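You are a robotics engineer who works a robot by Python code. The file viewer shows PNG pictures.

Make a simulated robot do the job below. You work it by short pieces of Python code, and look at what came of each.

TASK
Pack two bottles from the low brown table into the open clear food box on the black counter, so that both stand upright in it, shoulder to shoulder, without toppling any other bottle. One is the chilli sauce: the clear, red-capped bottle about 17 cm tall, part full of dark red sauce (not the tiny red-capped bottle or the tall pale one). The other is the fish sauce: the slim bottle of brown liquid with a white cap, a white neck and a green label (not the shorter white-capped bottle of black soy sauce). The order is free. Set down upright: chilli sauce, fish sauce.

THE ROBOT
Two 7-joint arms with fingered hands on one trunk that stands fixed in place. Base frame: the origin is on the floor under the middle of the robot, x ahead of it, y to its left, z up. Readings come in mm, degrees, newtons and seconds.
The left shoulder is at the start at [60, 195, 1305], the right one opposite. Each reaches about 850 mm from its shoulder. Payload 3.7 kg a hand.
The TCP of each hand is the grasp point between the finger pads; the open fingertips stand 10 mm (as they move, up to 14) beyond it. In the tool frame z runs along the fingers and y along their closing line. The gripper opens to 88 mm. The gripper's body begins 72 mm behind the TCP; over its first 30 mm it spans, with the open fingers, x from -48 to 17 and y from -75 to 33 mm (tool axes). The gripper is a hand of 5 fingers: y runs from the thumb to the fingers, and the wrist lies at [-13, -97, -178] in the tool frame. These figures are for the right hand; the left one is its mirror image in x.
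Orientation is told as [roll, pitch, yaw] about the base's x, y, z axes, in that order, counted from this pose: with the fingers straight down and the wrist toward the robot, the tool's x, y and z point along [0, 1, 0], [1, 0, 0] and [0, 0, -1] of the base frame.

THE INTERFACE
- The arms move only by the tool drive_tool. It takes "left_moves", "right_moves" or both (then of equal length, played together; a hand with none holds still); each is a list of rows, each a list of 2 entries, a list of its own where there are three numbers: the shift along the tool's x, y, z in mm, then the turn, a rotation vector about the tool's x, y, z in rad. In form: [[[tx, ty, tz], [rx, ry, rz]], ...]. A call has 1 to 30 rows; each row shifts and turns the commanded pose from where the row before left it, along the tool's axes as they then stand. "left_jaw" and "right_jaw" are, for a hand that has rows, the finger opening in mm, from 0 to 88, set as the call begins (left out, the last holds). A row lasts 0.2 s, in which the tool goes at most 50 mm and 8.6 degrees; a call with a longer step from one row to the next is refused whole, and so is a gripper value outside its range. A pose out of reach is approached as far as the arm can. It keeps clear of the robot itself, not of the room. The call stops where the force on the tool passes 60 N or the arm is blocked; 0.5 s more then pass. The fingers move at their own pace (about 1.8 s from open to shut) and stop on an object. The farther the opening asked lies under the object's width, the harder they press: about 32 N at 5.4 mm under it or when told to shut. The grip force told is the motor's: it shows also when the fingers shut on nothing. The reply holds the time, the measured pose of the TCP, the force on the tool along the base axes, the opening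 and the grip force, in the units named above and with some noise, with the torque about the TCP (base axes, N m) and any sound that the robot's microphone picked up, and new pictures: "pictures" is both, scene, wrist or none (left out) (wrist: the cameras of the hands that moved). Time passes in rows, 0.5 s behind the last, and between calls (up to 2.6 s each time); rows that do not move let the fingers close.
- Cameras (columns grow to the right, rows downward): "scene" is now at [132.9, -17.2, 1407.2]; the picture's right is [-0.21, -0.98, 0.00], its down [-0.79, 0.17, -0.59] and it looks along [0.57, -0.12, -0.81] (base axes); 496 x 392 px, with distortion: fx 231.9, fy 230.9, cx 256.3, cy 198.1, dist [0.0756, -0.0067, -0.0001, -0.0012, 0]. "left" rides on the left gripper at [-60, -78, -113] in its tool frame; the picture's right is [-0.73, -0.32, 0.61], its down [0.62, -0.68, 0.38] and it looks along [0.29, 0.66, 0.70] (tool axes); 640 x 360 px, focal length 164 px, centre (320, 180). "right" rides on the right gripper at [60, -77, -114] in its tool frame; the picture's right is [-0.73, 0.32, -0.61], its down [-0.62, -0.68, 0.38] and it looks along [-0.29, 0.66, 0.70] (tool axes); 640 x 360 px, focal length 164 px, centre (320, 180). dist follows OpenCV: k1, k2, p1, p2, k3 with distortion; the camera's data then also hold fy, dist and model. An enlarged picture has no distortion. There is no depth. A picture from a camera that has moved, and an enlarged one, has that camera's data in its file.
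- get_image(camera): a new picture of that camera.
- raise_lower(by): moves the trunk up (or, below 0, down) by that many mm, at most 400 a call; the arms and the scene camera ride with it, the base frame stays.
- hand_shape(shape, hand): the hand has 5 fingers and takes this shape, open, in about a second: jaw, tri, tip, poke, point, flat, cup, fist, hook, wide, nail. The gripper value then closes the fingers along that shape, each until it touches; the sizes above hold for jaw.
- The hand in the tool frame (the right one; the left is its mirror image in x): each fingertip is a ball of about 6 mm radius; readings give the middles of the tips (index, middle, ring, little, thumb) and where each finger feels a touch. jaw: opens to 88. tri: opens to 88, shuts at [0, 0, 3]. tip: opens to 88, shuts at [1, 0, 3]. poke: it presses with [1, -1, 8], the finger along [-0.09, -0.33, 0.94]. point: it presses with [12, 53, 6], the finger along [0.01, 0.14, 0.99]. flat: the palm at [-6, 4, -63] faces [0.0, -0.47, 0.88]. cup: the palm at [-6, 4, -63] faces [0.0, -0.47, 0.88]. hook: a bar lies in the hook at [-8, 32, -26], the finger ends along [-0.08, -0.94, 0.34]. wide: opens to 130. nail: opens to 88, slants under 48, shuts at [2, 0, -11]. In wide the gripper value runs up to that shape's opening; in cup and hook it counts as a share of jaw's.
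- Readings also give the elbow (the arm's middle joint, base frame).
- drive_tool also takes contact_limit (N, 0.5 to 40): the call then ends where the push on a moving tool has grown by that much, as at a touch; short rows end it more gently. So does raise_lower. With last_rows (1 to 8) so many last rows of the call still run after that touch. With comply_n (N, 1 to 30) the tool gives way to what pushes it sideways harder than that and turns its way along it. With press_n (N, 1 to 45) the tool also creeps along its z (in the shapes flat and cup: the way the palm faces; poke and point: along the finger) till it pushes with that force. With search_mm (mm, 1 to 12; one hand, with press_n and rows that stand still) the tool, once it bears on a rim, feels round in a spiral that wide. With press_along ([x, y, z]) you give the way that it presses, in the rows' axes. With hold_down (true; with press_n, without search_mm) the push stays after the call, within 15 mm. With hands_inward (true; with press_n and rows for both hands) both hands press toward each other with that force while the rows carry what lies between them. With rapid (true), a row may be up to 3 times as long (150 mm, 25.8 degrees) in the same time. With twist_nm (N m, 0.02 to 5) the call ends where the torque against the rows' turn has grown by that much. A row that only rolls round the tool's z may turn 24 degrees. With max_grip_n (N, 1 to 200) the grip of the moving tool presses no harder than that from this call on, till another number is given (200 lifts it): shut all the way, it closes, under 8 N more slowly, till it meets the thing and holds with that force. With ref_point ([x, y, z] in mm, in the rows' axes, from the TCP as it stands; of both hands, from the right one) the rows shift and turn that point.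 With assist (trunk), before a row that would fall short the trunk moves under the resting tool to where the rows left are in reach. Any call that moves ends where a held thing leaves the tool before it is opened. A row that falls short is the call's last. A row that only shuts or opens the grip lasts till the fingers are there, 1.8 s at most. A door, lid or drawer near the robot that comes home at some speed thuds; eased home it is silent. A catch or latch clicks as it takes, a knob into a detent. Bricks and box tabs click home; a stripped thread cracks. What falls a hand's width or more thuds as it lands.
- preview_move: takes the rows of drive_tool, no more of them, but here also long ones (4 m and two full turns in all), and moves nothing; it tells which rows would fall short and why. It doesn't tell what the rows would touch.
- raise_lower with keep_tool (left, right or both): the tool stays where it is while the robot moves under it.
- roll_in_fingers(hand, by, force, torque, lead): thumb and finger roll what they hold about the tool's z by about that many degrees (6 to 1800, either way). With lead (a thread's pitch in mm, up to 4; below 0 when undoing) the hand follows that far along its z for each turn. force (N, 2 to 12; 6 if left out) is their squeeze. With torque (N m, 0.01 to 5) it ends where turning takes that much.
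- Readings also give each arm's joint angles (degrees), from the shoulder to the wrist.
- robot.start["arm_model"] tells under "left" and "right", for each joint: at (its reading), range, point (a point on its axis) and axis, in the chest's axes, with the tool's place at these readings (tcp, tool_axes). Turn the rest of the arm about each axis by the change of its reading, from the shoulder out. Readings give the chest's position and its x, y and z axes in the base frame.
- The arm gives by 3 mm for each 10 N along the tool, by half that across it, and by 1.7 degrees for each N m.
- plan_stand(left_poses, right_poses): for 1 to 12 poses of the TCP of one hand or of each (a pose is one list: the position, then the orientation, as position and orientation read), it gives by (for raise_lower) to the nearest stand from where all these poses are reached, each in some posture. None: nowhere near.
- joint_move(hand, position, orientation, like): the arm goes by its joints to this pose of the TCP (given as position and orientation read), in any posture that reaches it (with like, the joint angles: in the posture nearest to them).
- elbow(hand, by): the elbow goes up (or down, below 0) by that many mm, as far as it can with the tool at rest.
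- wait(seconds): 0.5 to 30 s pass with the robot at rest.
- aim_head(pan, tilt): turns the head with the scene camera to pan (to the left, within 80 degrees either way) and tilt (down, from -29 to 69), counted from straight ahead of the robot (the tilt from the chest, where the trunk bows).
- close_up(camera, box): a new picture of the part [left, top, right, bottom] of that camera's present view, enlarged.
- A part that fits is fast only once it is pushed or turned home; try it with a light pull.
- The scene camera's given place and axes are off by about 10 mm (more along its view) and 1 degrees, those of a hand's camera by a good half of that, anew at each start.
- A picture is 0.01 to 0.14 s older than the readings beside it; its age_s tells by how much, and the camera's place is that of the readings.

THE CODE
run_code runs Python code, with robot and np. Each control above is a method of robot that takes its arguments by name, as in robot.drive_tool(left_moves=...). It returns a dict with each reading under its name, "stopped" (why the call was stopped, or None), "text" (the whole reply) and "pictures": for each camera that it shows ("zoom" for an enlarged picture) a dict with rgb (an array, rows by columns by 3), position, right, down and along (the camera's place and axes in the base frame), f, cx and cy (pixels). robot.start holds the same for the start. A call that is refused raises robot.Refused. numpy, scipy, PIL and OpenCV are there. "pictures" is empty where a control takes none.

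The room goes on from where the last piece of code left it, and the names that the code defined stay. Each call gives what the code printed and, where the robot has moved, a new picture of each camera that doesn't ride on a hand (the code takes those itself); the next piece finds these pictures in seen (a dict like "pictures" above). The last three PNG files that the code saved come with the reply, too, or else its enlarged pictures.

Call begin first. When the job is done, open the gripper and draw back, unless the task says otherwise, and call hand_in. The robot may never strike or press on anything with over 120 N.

Request:
begin()

```text
The code runs in /workdir/runs/start0.
t: 0.0
left_position: [576.1, 45.5, 1032.3]
left_orientation: [0.0, 0.0, 0.0]
left_wrist_force: [-0.2, -0.2, 0.1]
left_torque: [0.03, -0.02, -0.02]
left_gripper_width: 87.3
left_grip_force: 0.0
left_shape: jaw
left_fingertips: [[-5.2, 49.0, 1.3], [9.5, 50.2, 3.0], [23.2, 50.2, -0.6], [36.1, 48.2, -15.4], [0.3, -50.3, 1.0]]
left_joint angles: [41.5, 13.3, -38.8, 101.8, 12.0, -95.3, 40.3]
left_elbow: [288.9, 252.6, 1064.2]
right_position: [503.6, -322.0, 987.5]
right_orientation: [0.0, 0.1, 0.0]
right_wrist_force: [-0.6, 0.6, -1.1]
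right_torque: [0.01, 0.03, -0.02]
right_gripper_width: 87.8
right_grip_force: 0.2
right_shape: jaw
right_fingertips: [[5.5, 48.5, 2.5], [-9.1, 49.5, 3.0], [-23.5, 49.4, -0.1], [-36.5, 48.0, -15.9], [-0.3, -49.6, 1.1]]
right_joint angles: [13.9, 54.5, -15.9, 114.2, -140.9, 70.1, -149.3]
right_elbow: [130.7, -456.1, 1114.2]
trunk travel left (down, up): [-322.0, 94.0]
chest position: [39.6, -1.4, 1304.9]
chest axes: [[0.9994, -0.0002, -0.0345], [0.0002, 1.0, 0.0], [0.0345, 0.0, 0.9994]]
head pan, tilt: [-12.2, 54.0]
at 0 s; pictures: scene
```

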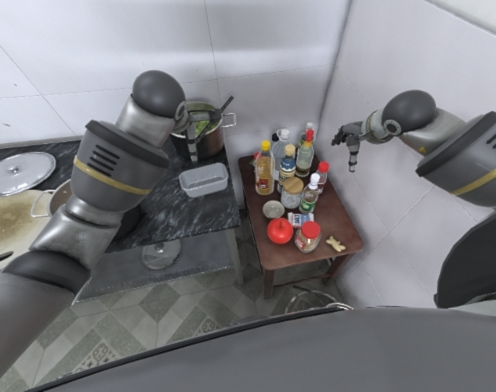

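```python
from PIL import Image
import json
print(robot.start.keys())
print(robot.start['arm_model'])
def save(p,name,scale=1):
    im=Image.fromarray(np.asarray(p['rgb']).astype('uint8'))
    if scale!=1: im=im.resize((int(im.width*scale),int(im.height*scale)),Image.LANCZOS)
    im.save(name)
def meta(p): return {k:(np.round(v,4).tolist() if k not in('model',) else v) for k,v in p.items() if k!='rgb'}
s=robot.start['pictures']['scene']; print(meta(s))
r=robot.close_up(camera='scene',box=[235,110,365,270]); z1=r['pictures']['zoom']; print(meta(z1), z1['rgb'].shape); save(z1,'z1.png')
r=robot.close_up(camera='scene',box=[150,120,260,230]); z2=r['pictures']['zoom']; print(meta(z2)); save(z2,'z2.png')
```

```text
dict_keys(['stopped', 'text', 't', 'left_position', 'left_orientation', 'left_wrist_force', 'left_torque', 'left_gripper_width', 'left_grip_force', 'left_shape', 'left_fingertips', 'left_joint angles', 'left_elbow', 'right_position', 'right_orientation', 'right_wrist_force', 'right_torque', 'right_gripper_width', 'right_grip_force', 'right_shape', 'right_fingertips', 'right_joint angles', 'right_elbow', 'trunk travel left (down, up)', 'chest position', 'chest axes', 'head pan, tilt', 'pictures', 'arm_model'])
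{'left': {'at': [41.53, 13.29, -38.8, 101.8, 12.0, -95.27, 40.28], 'range': [[-66.0, 170.0], [-23.0, 147.0], [-147.0, 147.0], [2.0, 144.0], [-164.0, 164.0], [-115.0, 115.0], [-172.0, 172.0]], 'point': [[20.0, 125.0, 0.0], [20.0, 195.0, 0.0], [84.4, 217.9, -72.7], [255.1, 253.2, -230.2], [330.6, 192.9, -195.1], [441.8, 58.4, -80.4], [476.4, 58.4, -123.2]], 'axis': [[0.0, -1.0, 0.0], [0.7487, 0.0, 0.6629], [-0.6452, -0.2299, 0.7286], [-0.3504, -0.7585, -0.5495], [-0.5327, 0.6439, -0.5492], [-0.5028, -0.7628, -0.4067], [-0.6289, 0.0001, 0.7775]], 'slides': [False, False, False, False, False, False, False], 'tcp': [544.8, 45.8, -254.8], 'tool_axes': [[0.0002, 1.0, 0.0], [0.9994, -0.0002, 0.0344], [0.0344, 0.0, -0.9994]]}, 'right': {'at': [13.94, 54.52, -15.93, 114.24, -140.89, 70.14, -149.34], 'range': [[-66.0, 170.0], [-23.0, 147.0], [-147.0, 147.0], [2.0, 144.0], [-164.0, 164.0], [-115.0, 115.0], [-172.0, 172.0]], 'point': [[20.0, -125.0, 0.0], [20.0, -195.0, 0.0], [34.0, -276.3, -56.2], [96.1, -461.2, -187.0], [195.0, -434.4, -178.2], [371.0, -334.2, -127.1], [405.6, -334.2, -169.9]], 'axis': [[0.0, -1.0, 0.0], [-0.9706, 0.0, -0.2408], [0.1398, -0.8144, -0.5633], [0.0778, -0.5581, 0.8261], [0.8427, 0.4796, 0.2446], [-0.3964, 0.8602, -0.3208], [0.6289, -0.0002, -0.7775]], 'slides': [False, False, False, False, False, False, False], 'tcp': [473.9, -321.7, -301.5], 'tool_axes': [[0.0001, 1.0, -0.0001], [0.9994, -0.0001, 0.0343], [0.0343, -0.0001, -0.9994]]}}
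{'position': [132.9, -17.2, 1407.2], 'right': [-0.2107, -0.9775, 0.0], 'down': [-0.7911, 0.1706, -0.5874], 'along': [0.5742, -0.1238, -0.8093], 'f': 231.9, 'cx': 256.3, 'cy': 198.1, 'fy': 230.9, 'dist': [0.0756, -0.0067, -0.0001, -0.0012, 0.0], 'model': 'radial', 'age_s': 0.017}
{'position': [132.9, -17.2, 1407.2], 'right': [-0.2107, -0.9775, 0.0], 'down': [-0.7911, 0.1706, -0.5874], 'along': [0.5742, -0.1238, -0.8093], 'f': 565.2, 'cx': 143.3, 'cy': 213.2, 'age_s': 0.017} (388, 496, 3)
{'position': [132.9, -17.2, 1407.2], 'right': [-0.2107, -0.9775, 0.0], 'down': [-0.7911, 0.1706, -0.5874], 'along': [0.5742, -0.1238, -0.8093], 'f': 819.7, 'cx': 426.1, 'cy': 274.7, 'age_s': 0.017}
at 0 s; pictures: z1.png, z2.png
```

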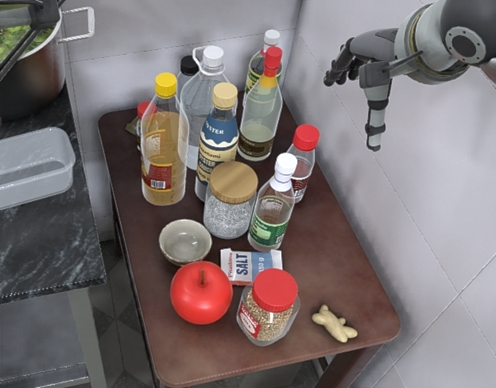

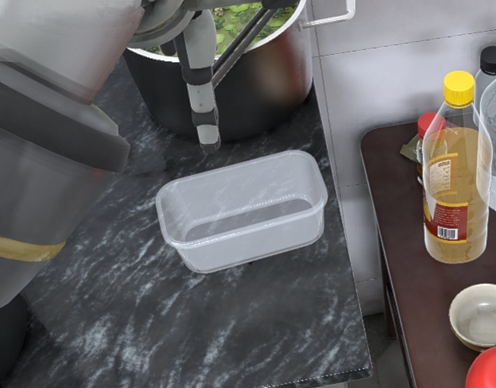

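```python
r=robot.close_up(camera='scene',box=[285,150,345,220]); z3=r['pictures']['zoom']; print(meta(z3)); save(z3,'z1.png',2)
r=robot.get_image(camera='right'); R0=r['pictures']['right']; print(meta(R0)); save(R0,'z2.png',2)
r=robot.get_image(camera='left'); L0=r['pictures']['left']; print(meta(L0)); save(L0,'z3.png',2)
```

```text
{'position': [132.9, -17.2, 1407.2], 'right': [-0.2107, -0.9775, 0.0], 'down': [-0.7911, 0.1706, -0.5874], 'along': [0.5742, -0.1238, -0.8093], 'f': 1284.8, 'cx': -74.7, 'cy': 266.3, 'age_s': 0.017}
{'position': [424.9, -261.5, 1102.6], 'right': [0.3233, -0.7266, 0.6061], 'down': [-0.6814, -0.6233, -0.3838], 'along': [0.6567, -0.2889, -0.6966], 'f': 164.5, 'cx': 320.0, 'cy': 180.0, 'age_s': 0.05}
{'position': [498.0, -12.8, 1146.5], 'right': [-0.323, -0.7259, -0.6073], 'down': [-0.6811, 0.6238, -0.3834], 'along': [0.6571, 0.2897, -0.6959], 'f': 164.5, 'cx': 320.0, 'cy': 180.0, 'age_s': 0.04}
at 0 s; pictures: z1.png, z2.png, z3.png
```

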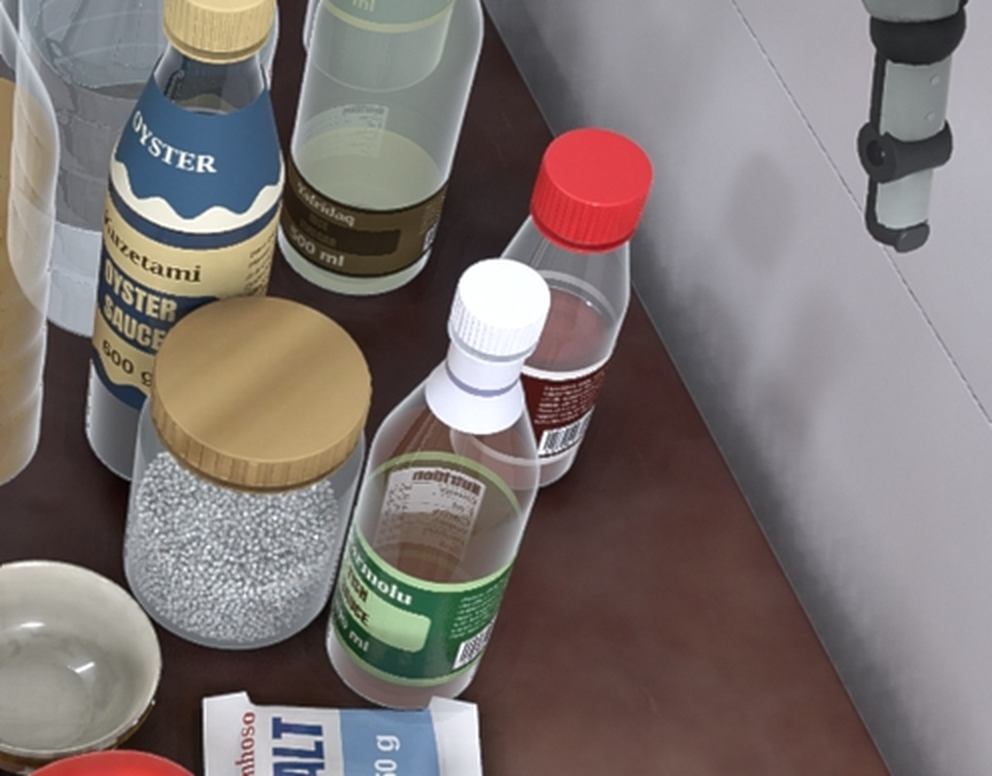

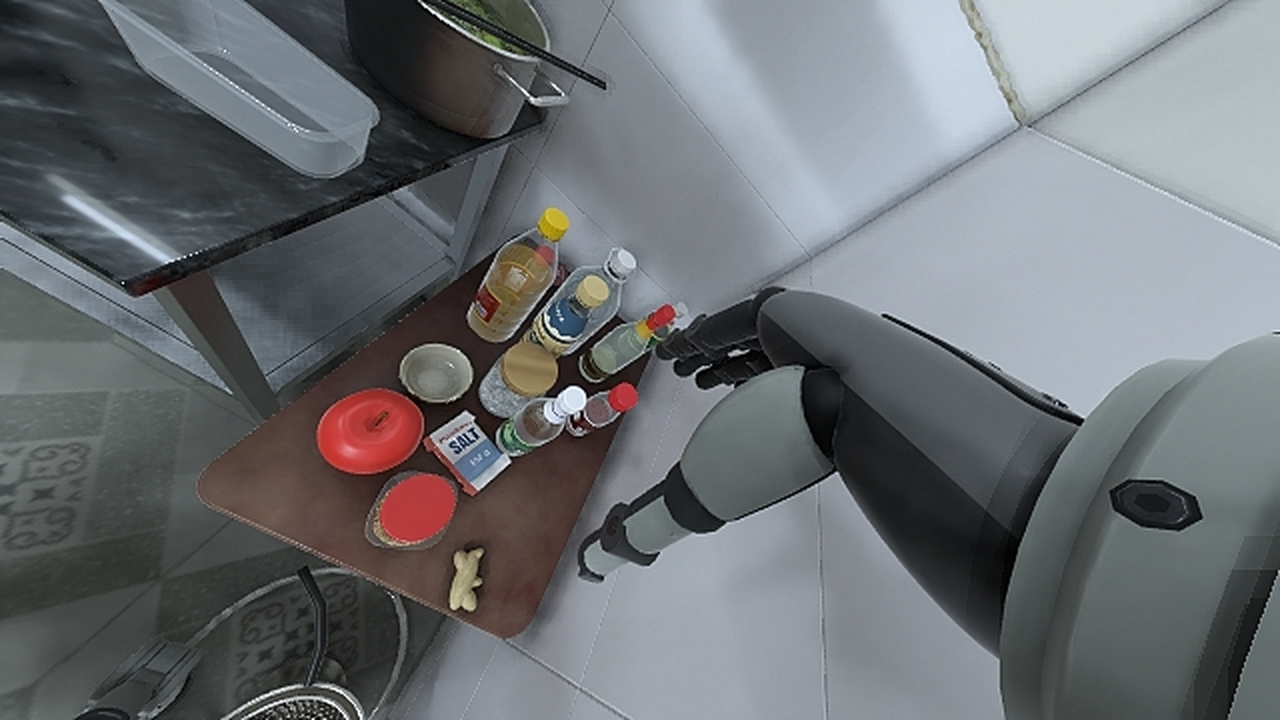

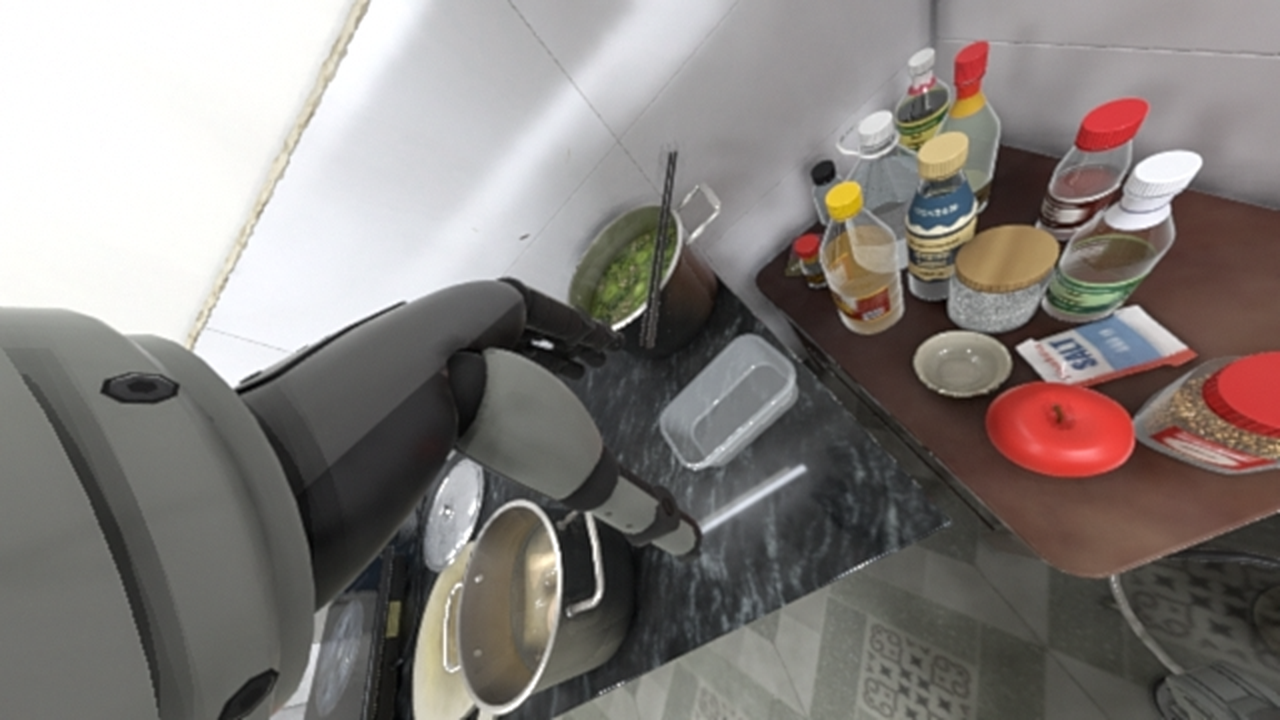

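```python
import cv2
from scipy.spatial.transform import Rotation as Rot
def ray(p,u,v):
    f=p['f']; fy=p.get('fy',f)
    if p.get('dist') is not None:
        K=np.array([[f,0,p['cx']],[0,fy,p['cy']],[0,0,1.]])
        x,y=cv2.undistortPoints(np.array([[[u,v]]],float),K,np.array(p['dist'],float))[0,0]
    else:
        x=(u-p['cx'])/f; y=(v-p['cy'])/fy
    d=np.array(p['along'])+x*np.array(p['right'])+y*np.array(p['down'])
    return np.array(p['position'],float), d/np.linalg.norm(d)
def tri(*obs):
    A=np.zeros((3,3)); b=np.zeros(3); rs=[ray(*o) for o in obs]
    for o,d in rs:
        M=np.eye(3)-np.outer(d,d); A+=M; b+=M@o
    X=np.linalg.solve(A,b)
    return np.round(X,1), [round(float(np.linalg.norm(np.cross(X-o,d))),1) for o,d in rs]
def onz(p,u,v,z):
    o,d=ray(p,u,v); return np.round(o+d*(z-o[2])/d[2],1)
def proj(p,X):
    X=np.array(X,float)-np.array(p['position'])
    c=np.array([X@np.array(p['right']),X@np.array(p['down']),X@np.array(p['along'])])
    if p.get('dist') is not None:
        K=np.array([[p['f'],0,p['cx']],[0,p['fy'],p['cy']],[0,0,1.]])
        return cv2.projectPoints(c[None],np.zeros(3),np.zeros(3),K,np.array(p['dist'],float))[0][0,0]
    return np.array([p['cx']+p['f']*c[0]/c[2],p['cy']+p['f']*c[1]/c[2]])
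print('fish',tri((z3,251,146),(R0,286,199.5),(L0,585,82.5)))
print('chilli',tri((z3,298.5,82.5),(R0,312,198),(L0,558,56.5)))
print('oyster',tri((z1,225,90),(R0,296.5,145),(L0,471.5,73)))
print('oil',tri((z1,166,79),(R0,277,110),(L0,422,96)))
print('tallpale',tri((z1,274,51),(R0,334,156),(L0,486,24)))
print('jar',tri((z1,233,180),(R0,265,184),(L0,503,128)))
print('redjar',tri((z1,275,288),(R0,209,254)))
print('apple',tri((z1,202,272),(R0,193,207),(L0,528,203)))
print('table corner FL',tri((z1,165,386),(R0,99,243),(L0,548,288)))
print('table corner FR',tri((z1,397,336),(R0,257,318)))
print('ginger',tri((z1,334,324),(R0,233,290)))
print('counter corner',tri((z2,368,372),(R0,62,142),(L0,474,261)))
print('box far right',tri((z2,306,153),(R0,188,55),(L0,375,168)))
print('box near right',tri((z2,324,203),(R0,168,65),(L0,398,187)))
print('box near left',tri((z2,174,245),(L0,349,234)))
print('box far left',tri((z2,160,190),(L0,330,210)))
print('wall corner',tri((z1,297,25),(R0,404,129)))
```

```text
fish (array([ 638.7, -348.2,  757.1]), [5.5, 9.6, 4.4])
chilli (array([ 733.5, -433.4,  702.8]), [5.8, 11.2, 5.5])
oyster (array([ 776.3, -288. ,  789.3]), [4.7, 9.9, 5.3])
oil (array([ 796.9, -193.5,  813.6]), [4.3, 7.9, 4.9])
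tallpale (array([ 871.1, -409.4,  776.9]), [1.4, 7.9, 6.7])
jar (array([ 694.3, -292.7,  658.7]), [5.4, 8.2, 3.9])
redjar (array([ 469.2, -284.4,  693.3]), [3.2, 3.2])
apple (array([ 544.8, -197.3,  637. ]), [4.7, 7.7, 5.5])
table corner FL (array([ 415., -113.,  549.]), [1.2, 3.3, 4.2])
table corner FR (array([ 408.6, -489. ,  567.5]), [0.8, 0.8])
ginger (array([ 437.7, -387.8,  595.5]), [1.8, 1.8])
counter corner (array([499.2, -38.7, 753.6]), [4.3, 5.5, 5.3])
box far right (array([719.9, -16.8, 819.5]), [5.3, 3.2, 5.1])
box near right (array([658. , -26.8, 817.1]), [4.6, 6.2, 5.8])
box near left (array([626.2, 110.7, 827.1]), [2.5, 2.5])
box far left (array([693.7, 122.1, 833.4]), [5.5, 5.5])
wall corner (array([ 569.3, -297.4, 1062. ]), [27.4, 27.4])
at 0 s; pictures: none, as the robot has not moved
```

```python
B0=np.array([[0,1,0],[1,0,0],[0,0,-1]],float).T
def RofO(o): return Rot.from_euler('xyz',o,degrees=True).as_matrix()@B0
def OofR(R): return Rot.from_matrix(R@B0.T).as_euler('xyz',degrees=True)
for poses in ([[733,-433,690,0,0,0]],[[638,-348,745,0,0,0]],[[733,-433,690,0,0,-25]],[[675,20,930,0,0,20],[675,80,970,0,0,20]],[[675,20,1050,0,0,20]]):
    try:
        r=robot.plan_stand(right_poses=poses); print(poses, r['text'])
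    except Exception as e: print(e)
r=robot.aim_head(pan=-50,tilt=40); S1=r['pictures']['scene']; save(S1,'z1.png',2); print(meta(S1))
r=robot.aim_head(pan=35,tilt=40); S2=r['pictures']['scene']; save(S2,'z2.png',2); print(meta(S2))
r=robot.aim_head(pan=-12,tilt=45); print(r['text'])
```

```text
[[733, -433, 690, 0, 0, 0]] by: -300.0
[[638, -348, 745, 0, 0, 0]] by: -200.0
[[733, -433, 690, 0, 0, -25]] by: -300.0
[[675, 20, 930, 0, 0, 20], [675, 80, 970, 0, 0, 20]] by: -200.0
[[675, 20, 1050, 0, 0, 20]] by: -100.0
{'position': [115.1, -73.8, 1429.3], 'right': [-0.7646, -0.6445, 0.0], 'down': [-0.414, 0.4912, -0.7664], 'along': [0.4939, -0.586, -0.6423], 'f': 231.9, 'cx': 256.3, 'cy': 198.1, 'fy': 230.9, 'dist': [0.0756, -0.0067, -0.0001, -0.0012, 0.0], 'model': 'radial', 'age_s': 0.021}
{'position': [132.1, 55.3, 1429.3], 'right': [0.5718, -0.8204, 0.0], 'down': [-0.5269, -0.3673, -0.7665], 'along': [0.6288, 0.4383, -0.6423], 'f': 231.9, 'cx': 256.3, 'cy': 198.1, 'fy': 230.9, 'dist': [0.0756, -0.0067, -0.0001, -0.0012, 0.0], 'model': 'radial', 'age_s': 0.042}
t: 5.0
left_position: [576.1, 45.6, 1032.3]
left_orientation: [0.0, 0.0, 0.0]
left_wrist_force: [0.7, 0.2, 0.0]
left_torque: [0.0, -0.02, -0.01]
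left_gripper_width: 87.3
left_grip_force: 0.1
left_shape: jaw
left_fingertips: [[-5.2, 49.0, 1.3], [9.5, 50.2, 3.0], [23.2, 50.2, -0.6], [36.1, 48.2, -15.4], [0.3, -50.3, 1.0]]
left_joint angles: [41.5, 13.3, -38.8, 101.8, 12.0, -95.3, 40.3]
left_elbow: [288.9, 252.6, 1064.2]
right_position: [503.7, -321.9, 987.5]
right_orientation: [0.0, 0.1, 0.0]
right_wrist_force: [0.2, -0.7, -0.1]
right_torque: [-0.01, 0.02, -0.02]
right_gripper_width: 87.8
right_grip_force: 0.1
right_shape: jaw
right_fingertips: [[5.5, 48.5, 2.5], [-9.1, 49.5, 3.0], [-23.5, 49.4, -0.1], [-36.5, 48.0, -15.9], [-0.3, -49.6, 1.1]]
right_joint angles: [13.9, 54.5, -15.9, 114.2, -140.9, 70.1, -149.3]
right_elbow: [130.7, -456.1, 1114.2]
trunk travel left (down, up): [-322.0, 94.0]
chest position: [39.6, -1.4, 1304.9]
chest axes: [[0.9994, 0.0, -0.0345], [0.0, 1.0, 0.0], [0.0345, 0.0, 0.9994]]
head pan, tilt: [-11.9, 45.0]
at 5 s; pictures: scene, z1.png, z2.png
```

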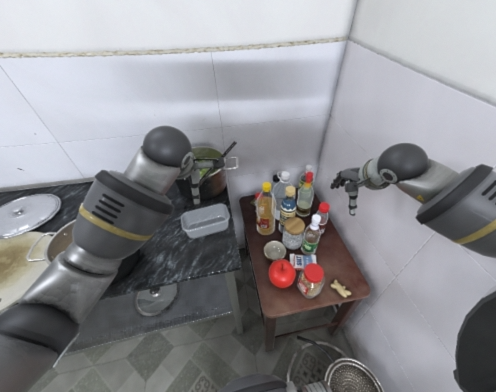

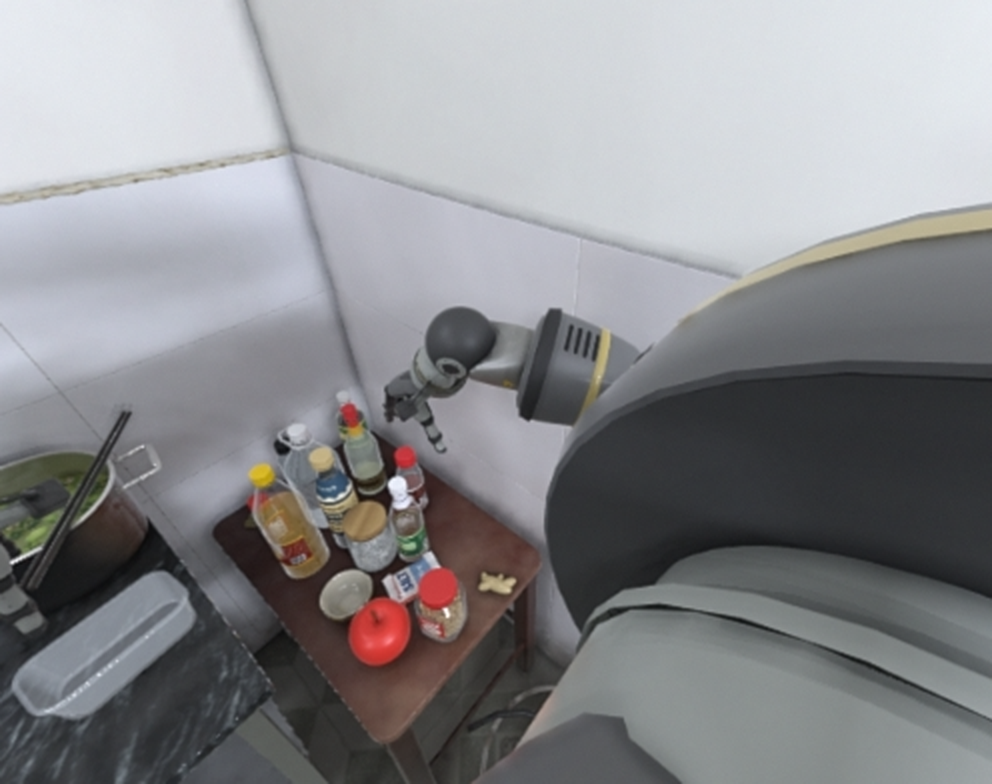

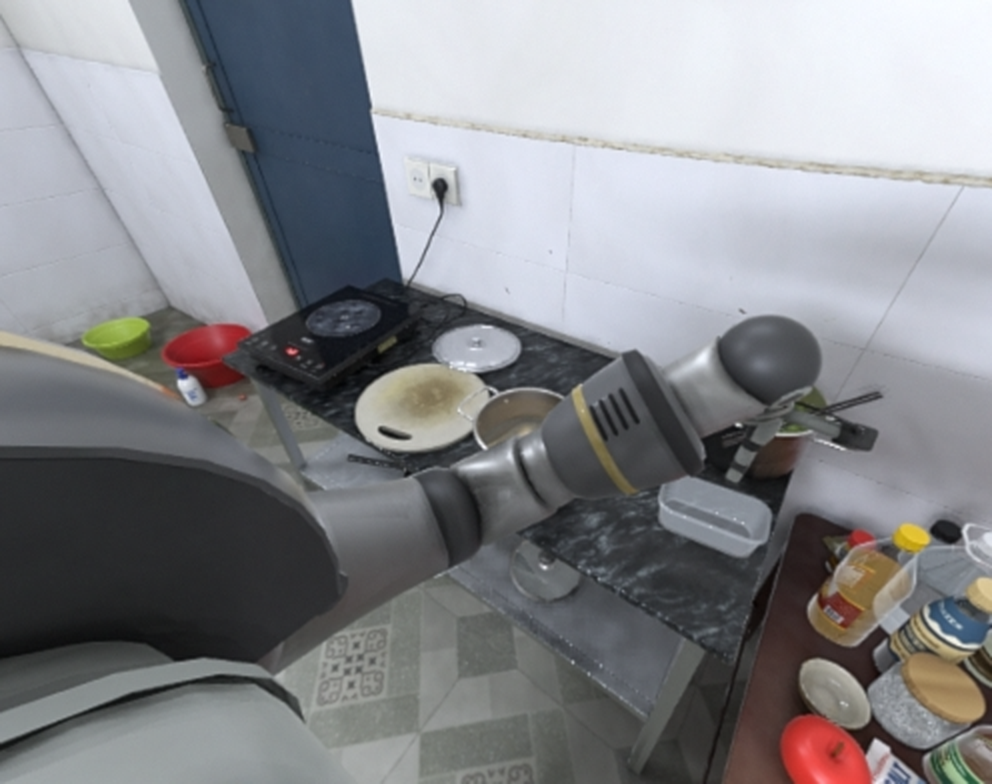

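```python
S3=seen['scene']
print('corner',tri((S1,145.5,75.5),(R0,512.5,62),(S3,348,39)))
print('wall seam',tri((S1,290,119),(R0,640,122)))
print('chopstick tip',tri((S1,63,205),(R0,303,43),(L0,336,76),(S2,441,197)))
print('pot handle R',tri((S1,78,228),(R0,283,47),(L0,357,97)))
print('pot2 handle', tri((L0,300,300),(S3,103,235)))
print('table BR', onz(S1,192,222,550), 'FR', onz(S1,271,280,550), 'BL',onz(S1,106,264,550), 'FL', onz(S1,195,372,550))
last={'r':robot.wait(seconds=0.5)}
def pose(h,r=None):
    r=r or last['r']
    return np.array(r[h+'_position'],float), RofO(r[h+'_orientation'])
def rows_to(p0,R0_,p1,R1,step=30,dstep=6,n=None):
    p0=np.array(p0,float);p1=np.array(p1,float)
    rv=Rot.from_matrix(R0_.T@R1).as_rotvec()
    n=n or max(1,int(np.ceil(np.linalg.norm(p1-p0)/step)),int(np.ceil(np.degrees(np.linalg.norm(rv))/dstep)))
    rows=[];R=R0_.copy()
    for i in range(n):
        rows.append([(R.T@((p1-p0)/n)).tolist(),(rv/n).tolist()])
        R=R@Rot.from_rotvec(rv/n).as_matrix()
    return rows
def path_rows(h,wps,step=30,dstep=6):
    p,R=pose(h); rows=[]
    for q,o in wps:
        R1=RofO(o) if np.ndim(o)==1 else o
        rows+=rows_to(p,R,q,R1,step,dstep); p=np.array(q,float);R=R1
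    return rows
def brief(r,h):
    print('t',r['t'],'stopped',r['stopped'],{k[len(h)+1:]:r[k] for k in r if k.startswith(h+'_') and k not in (h+'_shape',h+'_fingertips')})
def prev(h,wps,step=30,dstep=6):
    rows=path_rows(h,wps,step,dstep)
    if len(rows)>30: rows=path_rows(h,wps,step*3,dstep*3)
    print(robot.preview_move(**{h+'_moves':rows})['text'])
def go(h,wps,step=30,dstep=6,**kw):
    rows=path_rows(h,wps,step,dstep)
    for i in range(0,len(rows),30):
        r=robot.drive_tool(**{h+'_moves':rows[i:i+30]},**kw); last['r']=r
        if r['stopped']: break
    brief(r,h); return r
prev('left',[([520,330,1200],[0,0,0])])
prev('left',[([520,330,1230],[0,-25,0])])
```

```text
corner (array([1035.9, -538.4, 1217.4]), [6.8, 0.8, 6.9])
wall seam (array([ 470.1, -450.1, 1191.1]), [111.0, 111.0])
chopstick tip (array([1036.1, -109.1,  879.9]), [17.7, 4.9, 8.2, 9.0])
pot handle R (array([ 887.3, -103.1,  877.6]), [14.4, 11.2, 11.1])
pot2 handle (array([569.8, 264.1, 897.3]), [36.1, 36.1])
table BR [ 922.1 -510.5  550. ] FR [ 404.7 -511.6  550. ] BL [ 998.9 -122.7  550. ] FL [ 400.5 -123.9  550. ]
every row is in reach
left fingertips at the last pose, as now bent (base frame): [[569.0, 325.0, 1198.0], [570.0, 339.0, 1197.0], [570.0, 353.0, 1200.0], [568.0, 366.0, 1216.0], [470.0, 330.0, 1199.0]]
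every row is in reach
left fingertips at the last pose, as now bent (base frame): [[565.0, 325.0, 1249.0], [567.0, 339.0, 1249.0], [565.0, 353.0, 1251.0], [557.0, 366.0, 1265.0], [475.0, 330.0, 1208.0]]
at 5 s; pictures: scene
```

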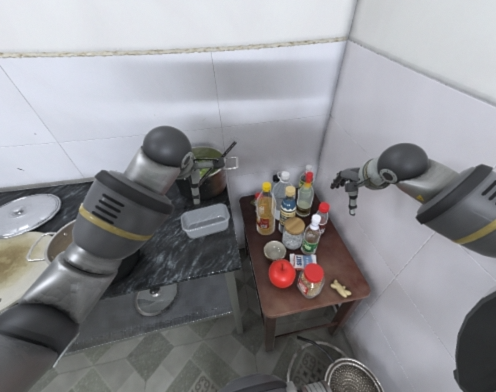

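```python
views={'left':[], 'right':[]}
def snap(h,name=None,scale=2):
    r=robot.get_image(camera=h); p=r['pictures'][h]
    p['tool']=pose(h); views[h].append(p)
    if name: save(p,name,scale)
    return p
L0['tool']=(np.array(robot.start['left_position']),RofO(robot.start['left_orientation'])); views['left'].append(L0)
R0['tool']=(np.array(robot.start['right_position']),RofO(robot.start['right_orientation'])); views['right'].append(R0)
go('left',[([540,170,1060],[0,0,0])]); L1=snap('left','z1.png')
go('left',[([480,300,1120],[0,0,-15])]); L2=snap('left','z2.png')
```

```text
t 6.9 stopped None {'position': [539.5, 170.9, 1060.6], 'orientation': [0.0, -0.1, -0.1], 'wrist_force': [0.8, -0.1, -0.4], 'torque': [0.01, -0.01, 0.05], 'gripper_width': 87.3, 'grip_force': 0.0, 'joint angles': [34.2, 29.2, -25.4, 116.7, 24.0, -97.8, 34.0], 'elbow': [240.6, 347.0, 1069.0]}
t 8.5 stopped None {'position': [479.9, 300.0, 1118.8], 'orientation': [0.0, 0.0, -15.0], 'wrist_force': [0.1, 0.1, -0.1], 'torque': [0.01, 0.02, -0.02], 'gripper_width': 87.3, 'grip_force': 0.1, 'joint angles': [23.4, 49.0, -0.5, 122.9, 55.3, -93.5, 13.4], 'elbow': [168.4, 449.4, 1113.9]}
at 8 s; pictures: scene, z1.png, z2.png
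```

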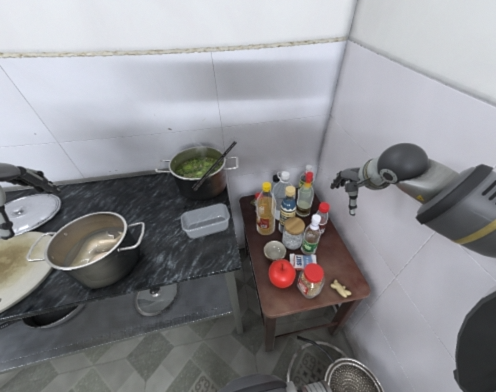

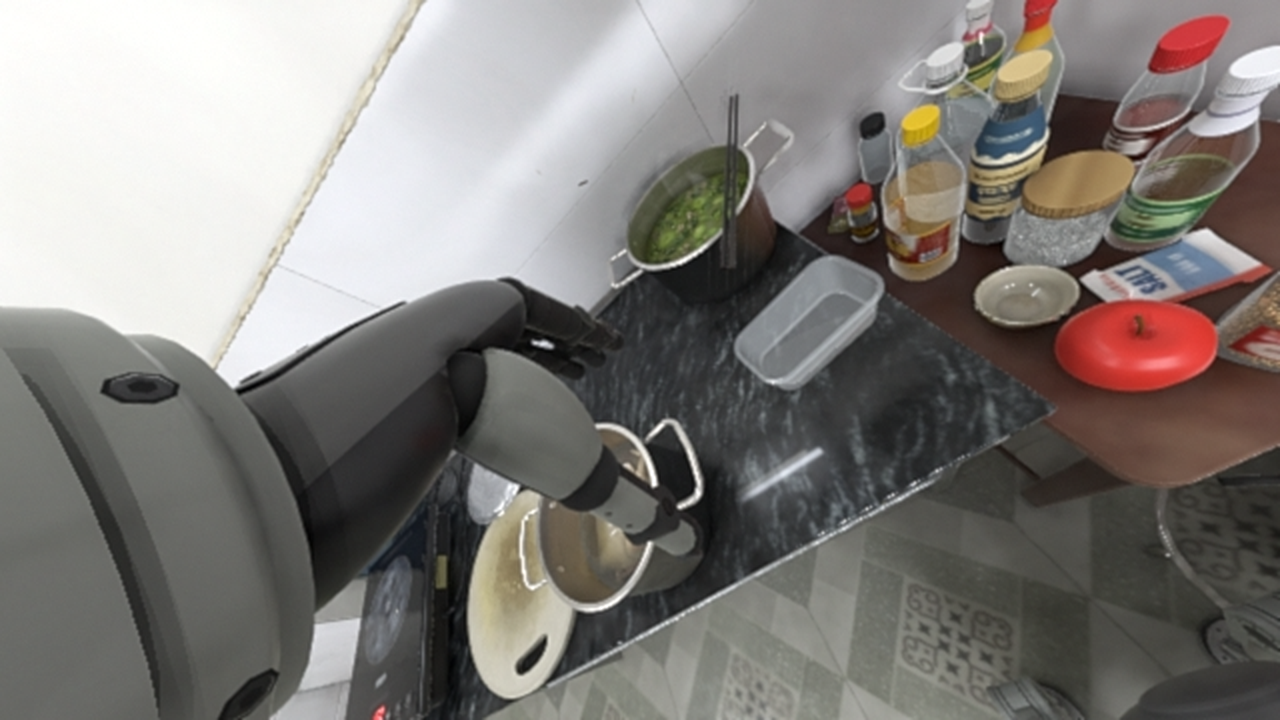

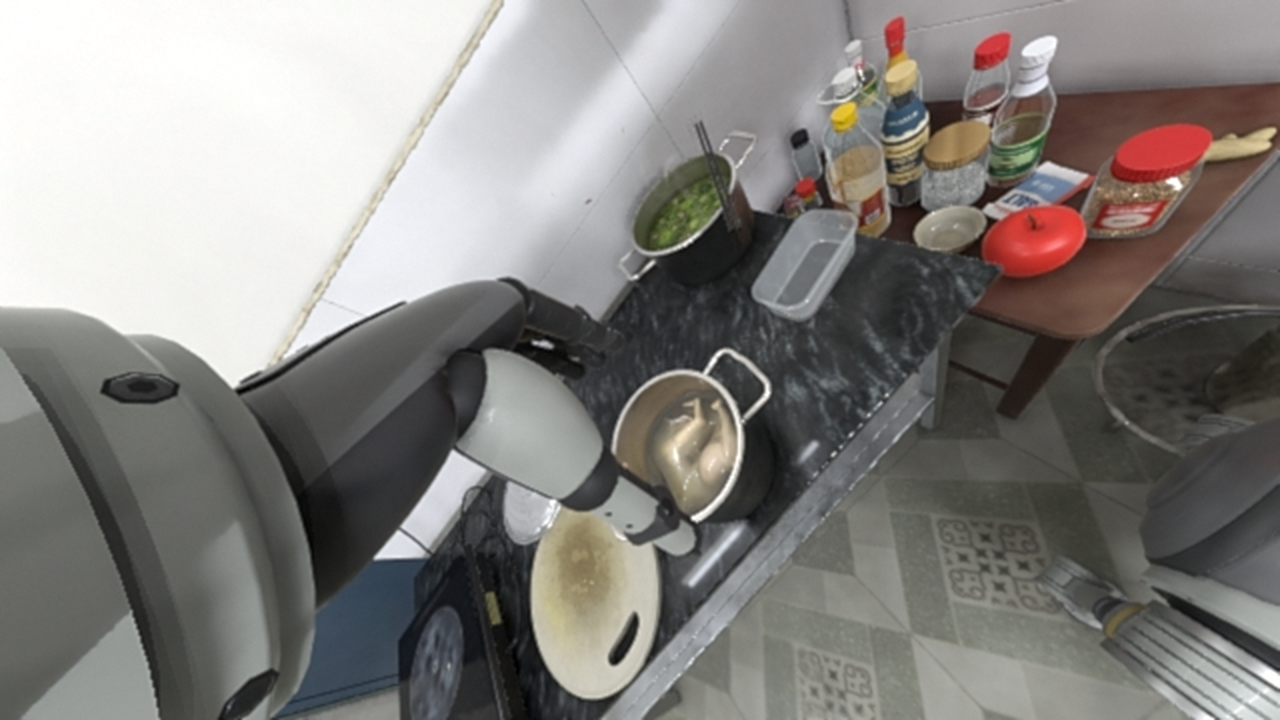

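```python
prev('right',[([540,-170,1000],[0,0,0]),([570,20,1000],[0,0,20])])
go('right',[([540,-170,1000],[0,0,0])]); R1=snap('right','z1.png')
go('right',[([570,20,1000],[0,0,20])]); R2=snap('right','z2.png')
```

```text
every row is in reach
right fingertips at the last pose, as now bent (base frame): [[614.0, 42.0, 999.0], [620.0, 29.0, 998.0], [625.0, 16.0, 1001.0], [627.0, 3.0, 1017.0], [523.0, 3.0, 1000.0]]
t 10.2 stopped None {'position': [540.0, -169.8, 1002.0], 'orientation': [0.0, 0.1, 0.0], 'wrist_force': [-0.7, 1.0, -0.3], 'torque': [0.03, 0.0, 0.02], 'gripper_width': 87.8, 'grip_force': 0.1, 'joint angles': [32.7, 35.6, -35.3, 113.2, -155.8, 85.9, -138.5], 'elbow': [226.0, -374.3, 1075.2]}
t 12.0 stopped None {'position': [569.7, 21.0, 998.6], 'orientation': [-0.3, -0.1, 19.8], 'wrist_force': [1.0, 0.4, -0.4], 'torque': [0.01, 0.01, 0.02], 'gripper_width': 87.8, 'grip_force': 0.1, 'joint angles': [53.1, 19.1, -61.1, 95.9, -151.0, 77.2, -137.9], 'elbow': [317.8, -281.6, 1114.7]}
at 12 s; pictures: scene, z1.png, z2.png
```

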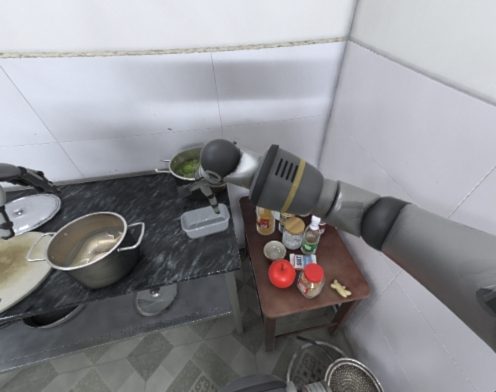

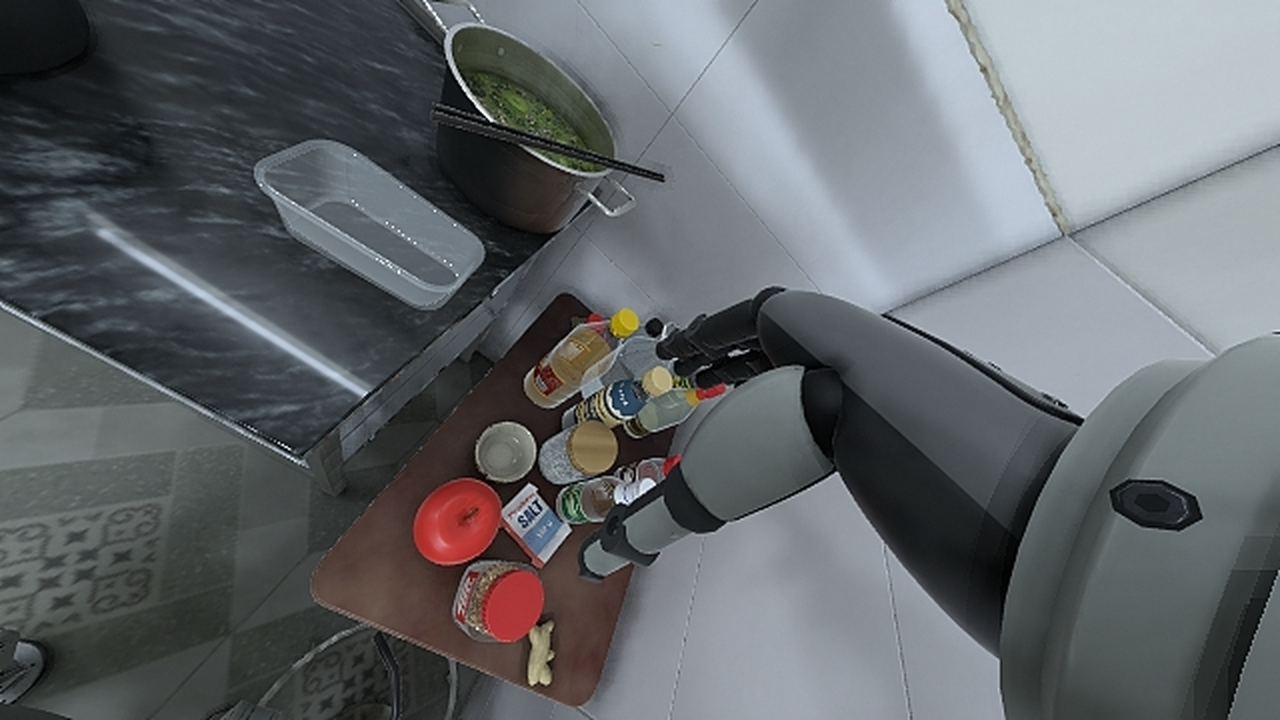

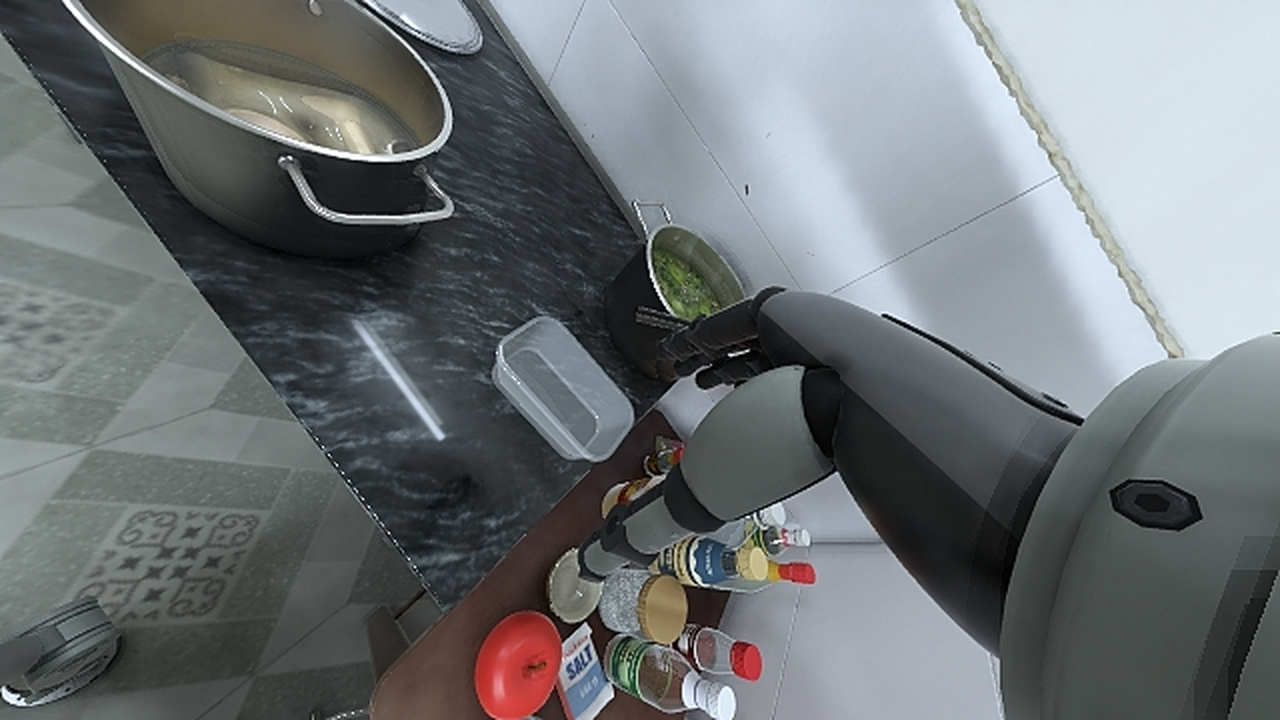

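```python
go('left',[([450,330,1040],[0,-15,-25])]); L3=snap('left')
r=robot.raise_lower(by=-200,keep_tool='both'); last['r']=r; print(r['text'])
```

```text
t 13.3 stopped None {'position': [450.3, 329.2, 1040.3], 'orientation': [-0.3, -15.2, -25.1], 'wrist_force': [-0.7, -0.4, 0.4], 'torque': [-0.01, 0.01, -0.04], 'gripper_width': 87.8, 'grip_force': 0.1, 'joint angles': [-7.9, 42.3, 20.1, 122.8, 63.3, -66.3, -14.9], 'elbow': [47.1, 425.2, 1065.1]}
t: 16.9
left_position: [450.5, 330.1, 1041.4]
left_orientation: [-0.3, -15.1, -25.1]
left_wrist_force: [0.2, -0.1, -0.2]
left_torque: [0.0, 0.0, 0.0]
left_gripper_width: 87.8
left_grip_force: 0.1
left_shape: jaw
left_fingertips: [[-5.2, 49.0, 1.3], [9.5, 50.2, 3.0], [23.2, 50.2, -0.6], [36.1, 48.2, -15.4], [0.3, -50.3, 1.0]]
left_joint angles: [10.7, 57.0, 69.2, 143.7, 98.7, -88.4, 7.0]
left_elbow: [156.8, 487.4, 946.5]
right_position: [570.3, 21.2, 997.9]
right_orientation: [-0.2, -0.2, 20.2]
right_wrist_force: [0.8, -0.1, 0.4]
right_torque: [-0.01, -0.03, 0.0]
right_gripper_width: 87.7
right_grip_force: 0.0
right_shape: jaw
right_fingertips: [[5.5, 48.5, 2.5], [-9.1, 49.5, 3.0], [-23.5, 49.4, -0.1], [-36.5, 48.0, -15.9], [-0.3, -49.6, 1.1]]
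right_joint angles: [99.8, 17.1, -52.4, 128.1, -130.9, 115.2, -118.4]
right_elbow: [511.5, -269.3, 995.9]
trunk travel left (down, up): [-122.0, 294.0]
chest position: [187.8, 0.1, 1108.5]
chest axes: [[0.8492, 0.0, -0.5281], [0.0, 1.0, 0.0], [0.5281, 0.0, 0.8492]]
head pan, tilt: [-11.9, 45.0]
at 17 s; pictures: scene
```

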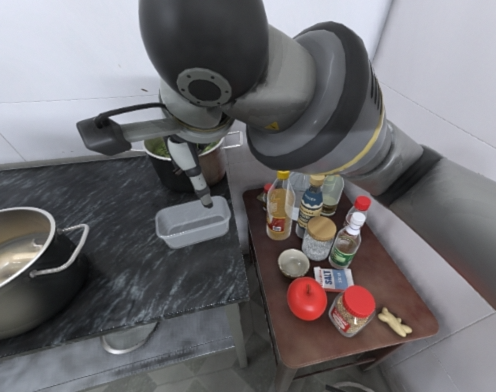

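```python
S4=seen['scene']
r=robot.close_up(camera='scene',box=[140,175,250,265]); Z4=r['pictures']['zoom']; save(Z4,'z3.png',2)
go('right',[([640,0,920],[0,0,20])]); R3=snap('right','z1.png')
go('right',[([640,-60,920],[0,0,35])]); R4=snap('right','z2.png')
```

```text
t 18.2 stopped None {'position': [639.7, 0.2, 921.0], 'orientation': [0.0, 0.0, 20.0], 'wrist_force': [0.8, -0.6, -0.5], 'torque': [0.0, 0.0, -0.01], 'gripper_width': 87.7, 'grip_force': 0.1, 'joint angles': [101.0, 28.7, -65.9, 118.9, -133.3, 92.0, -122.1], 'elbow': [493.7, -333.0, 994.7]}
t 19.3 stopped None {'position': [638.9, -59.1, 919.3], 'orientation': [-0.1, -0.1, 34.6], 'wrist_force': [0.0, -1.1, 0.1], 'torque': [0.0, 0.0, 0.02], 'gripper_width': 87.7, 'grip_force': 0.0, 'joint angles': [98.7, 41.9, -62.0, 121.4, -122.0, 79.3, -142.7], 'elbow': [456.2, -394.3, 1001.6]}
at 19 s; pictures: scene, z3.png, z1.png, z2.png
```

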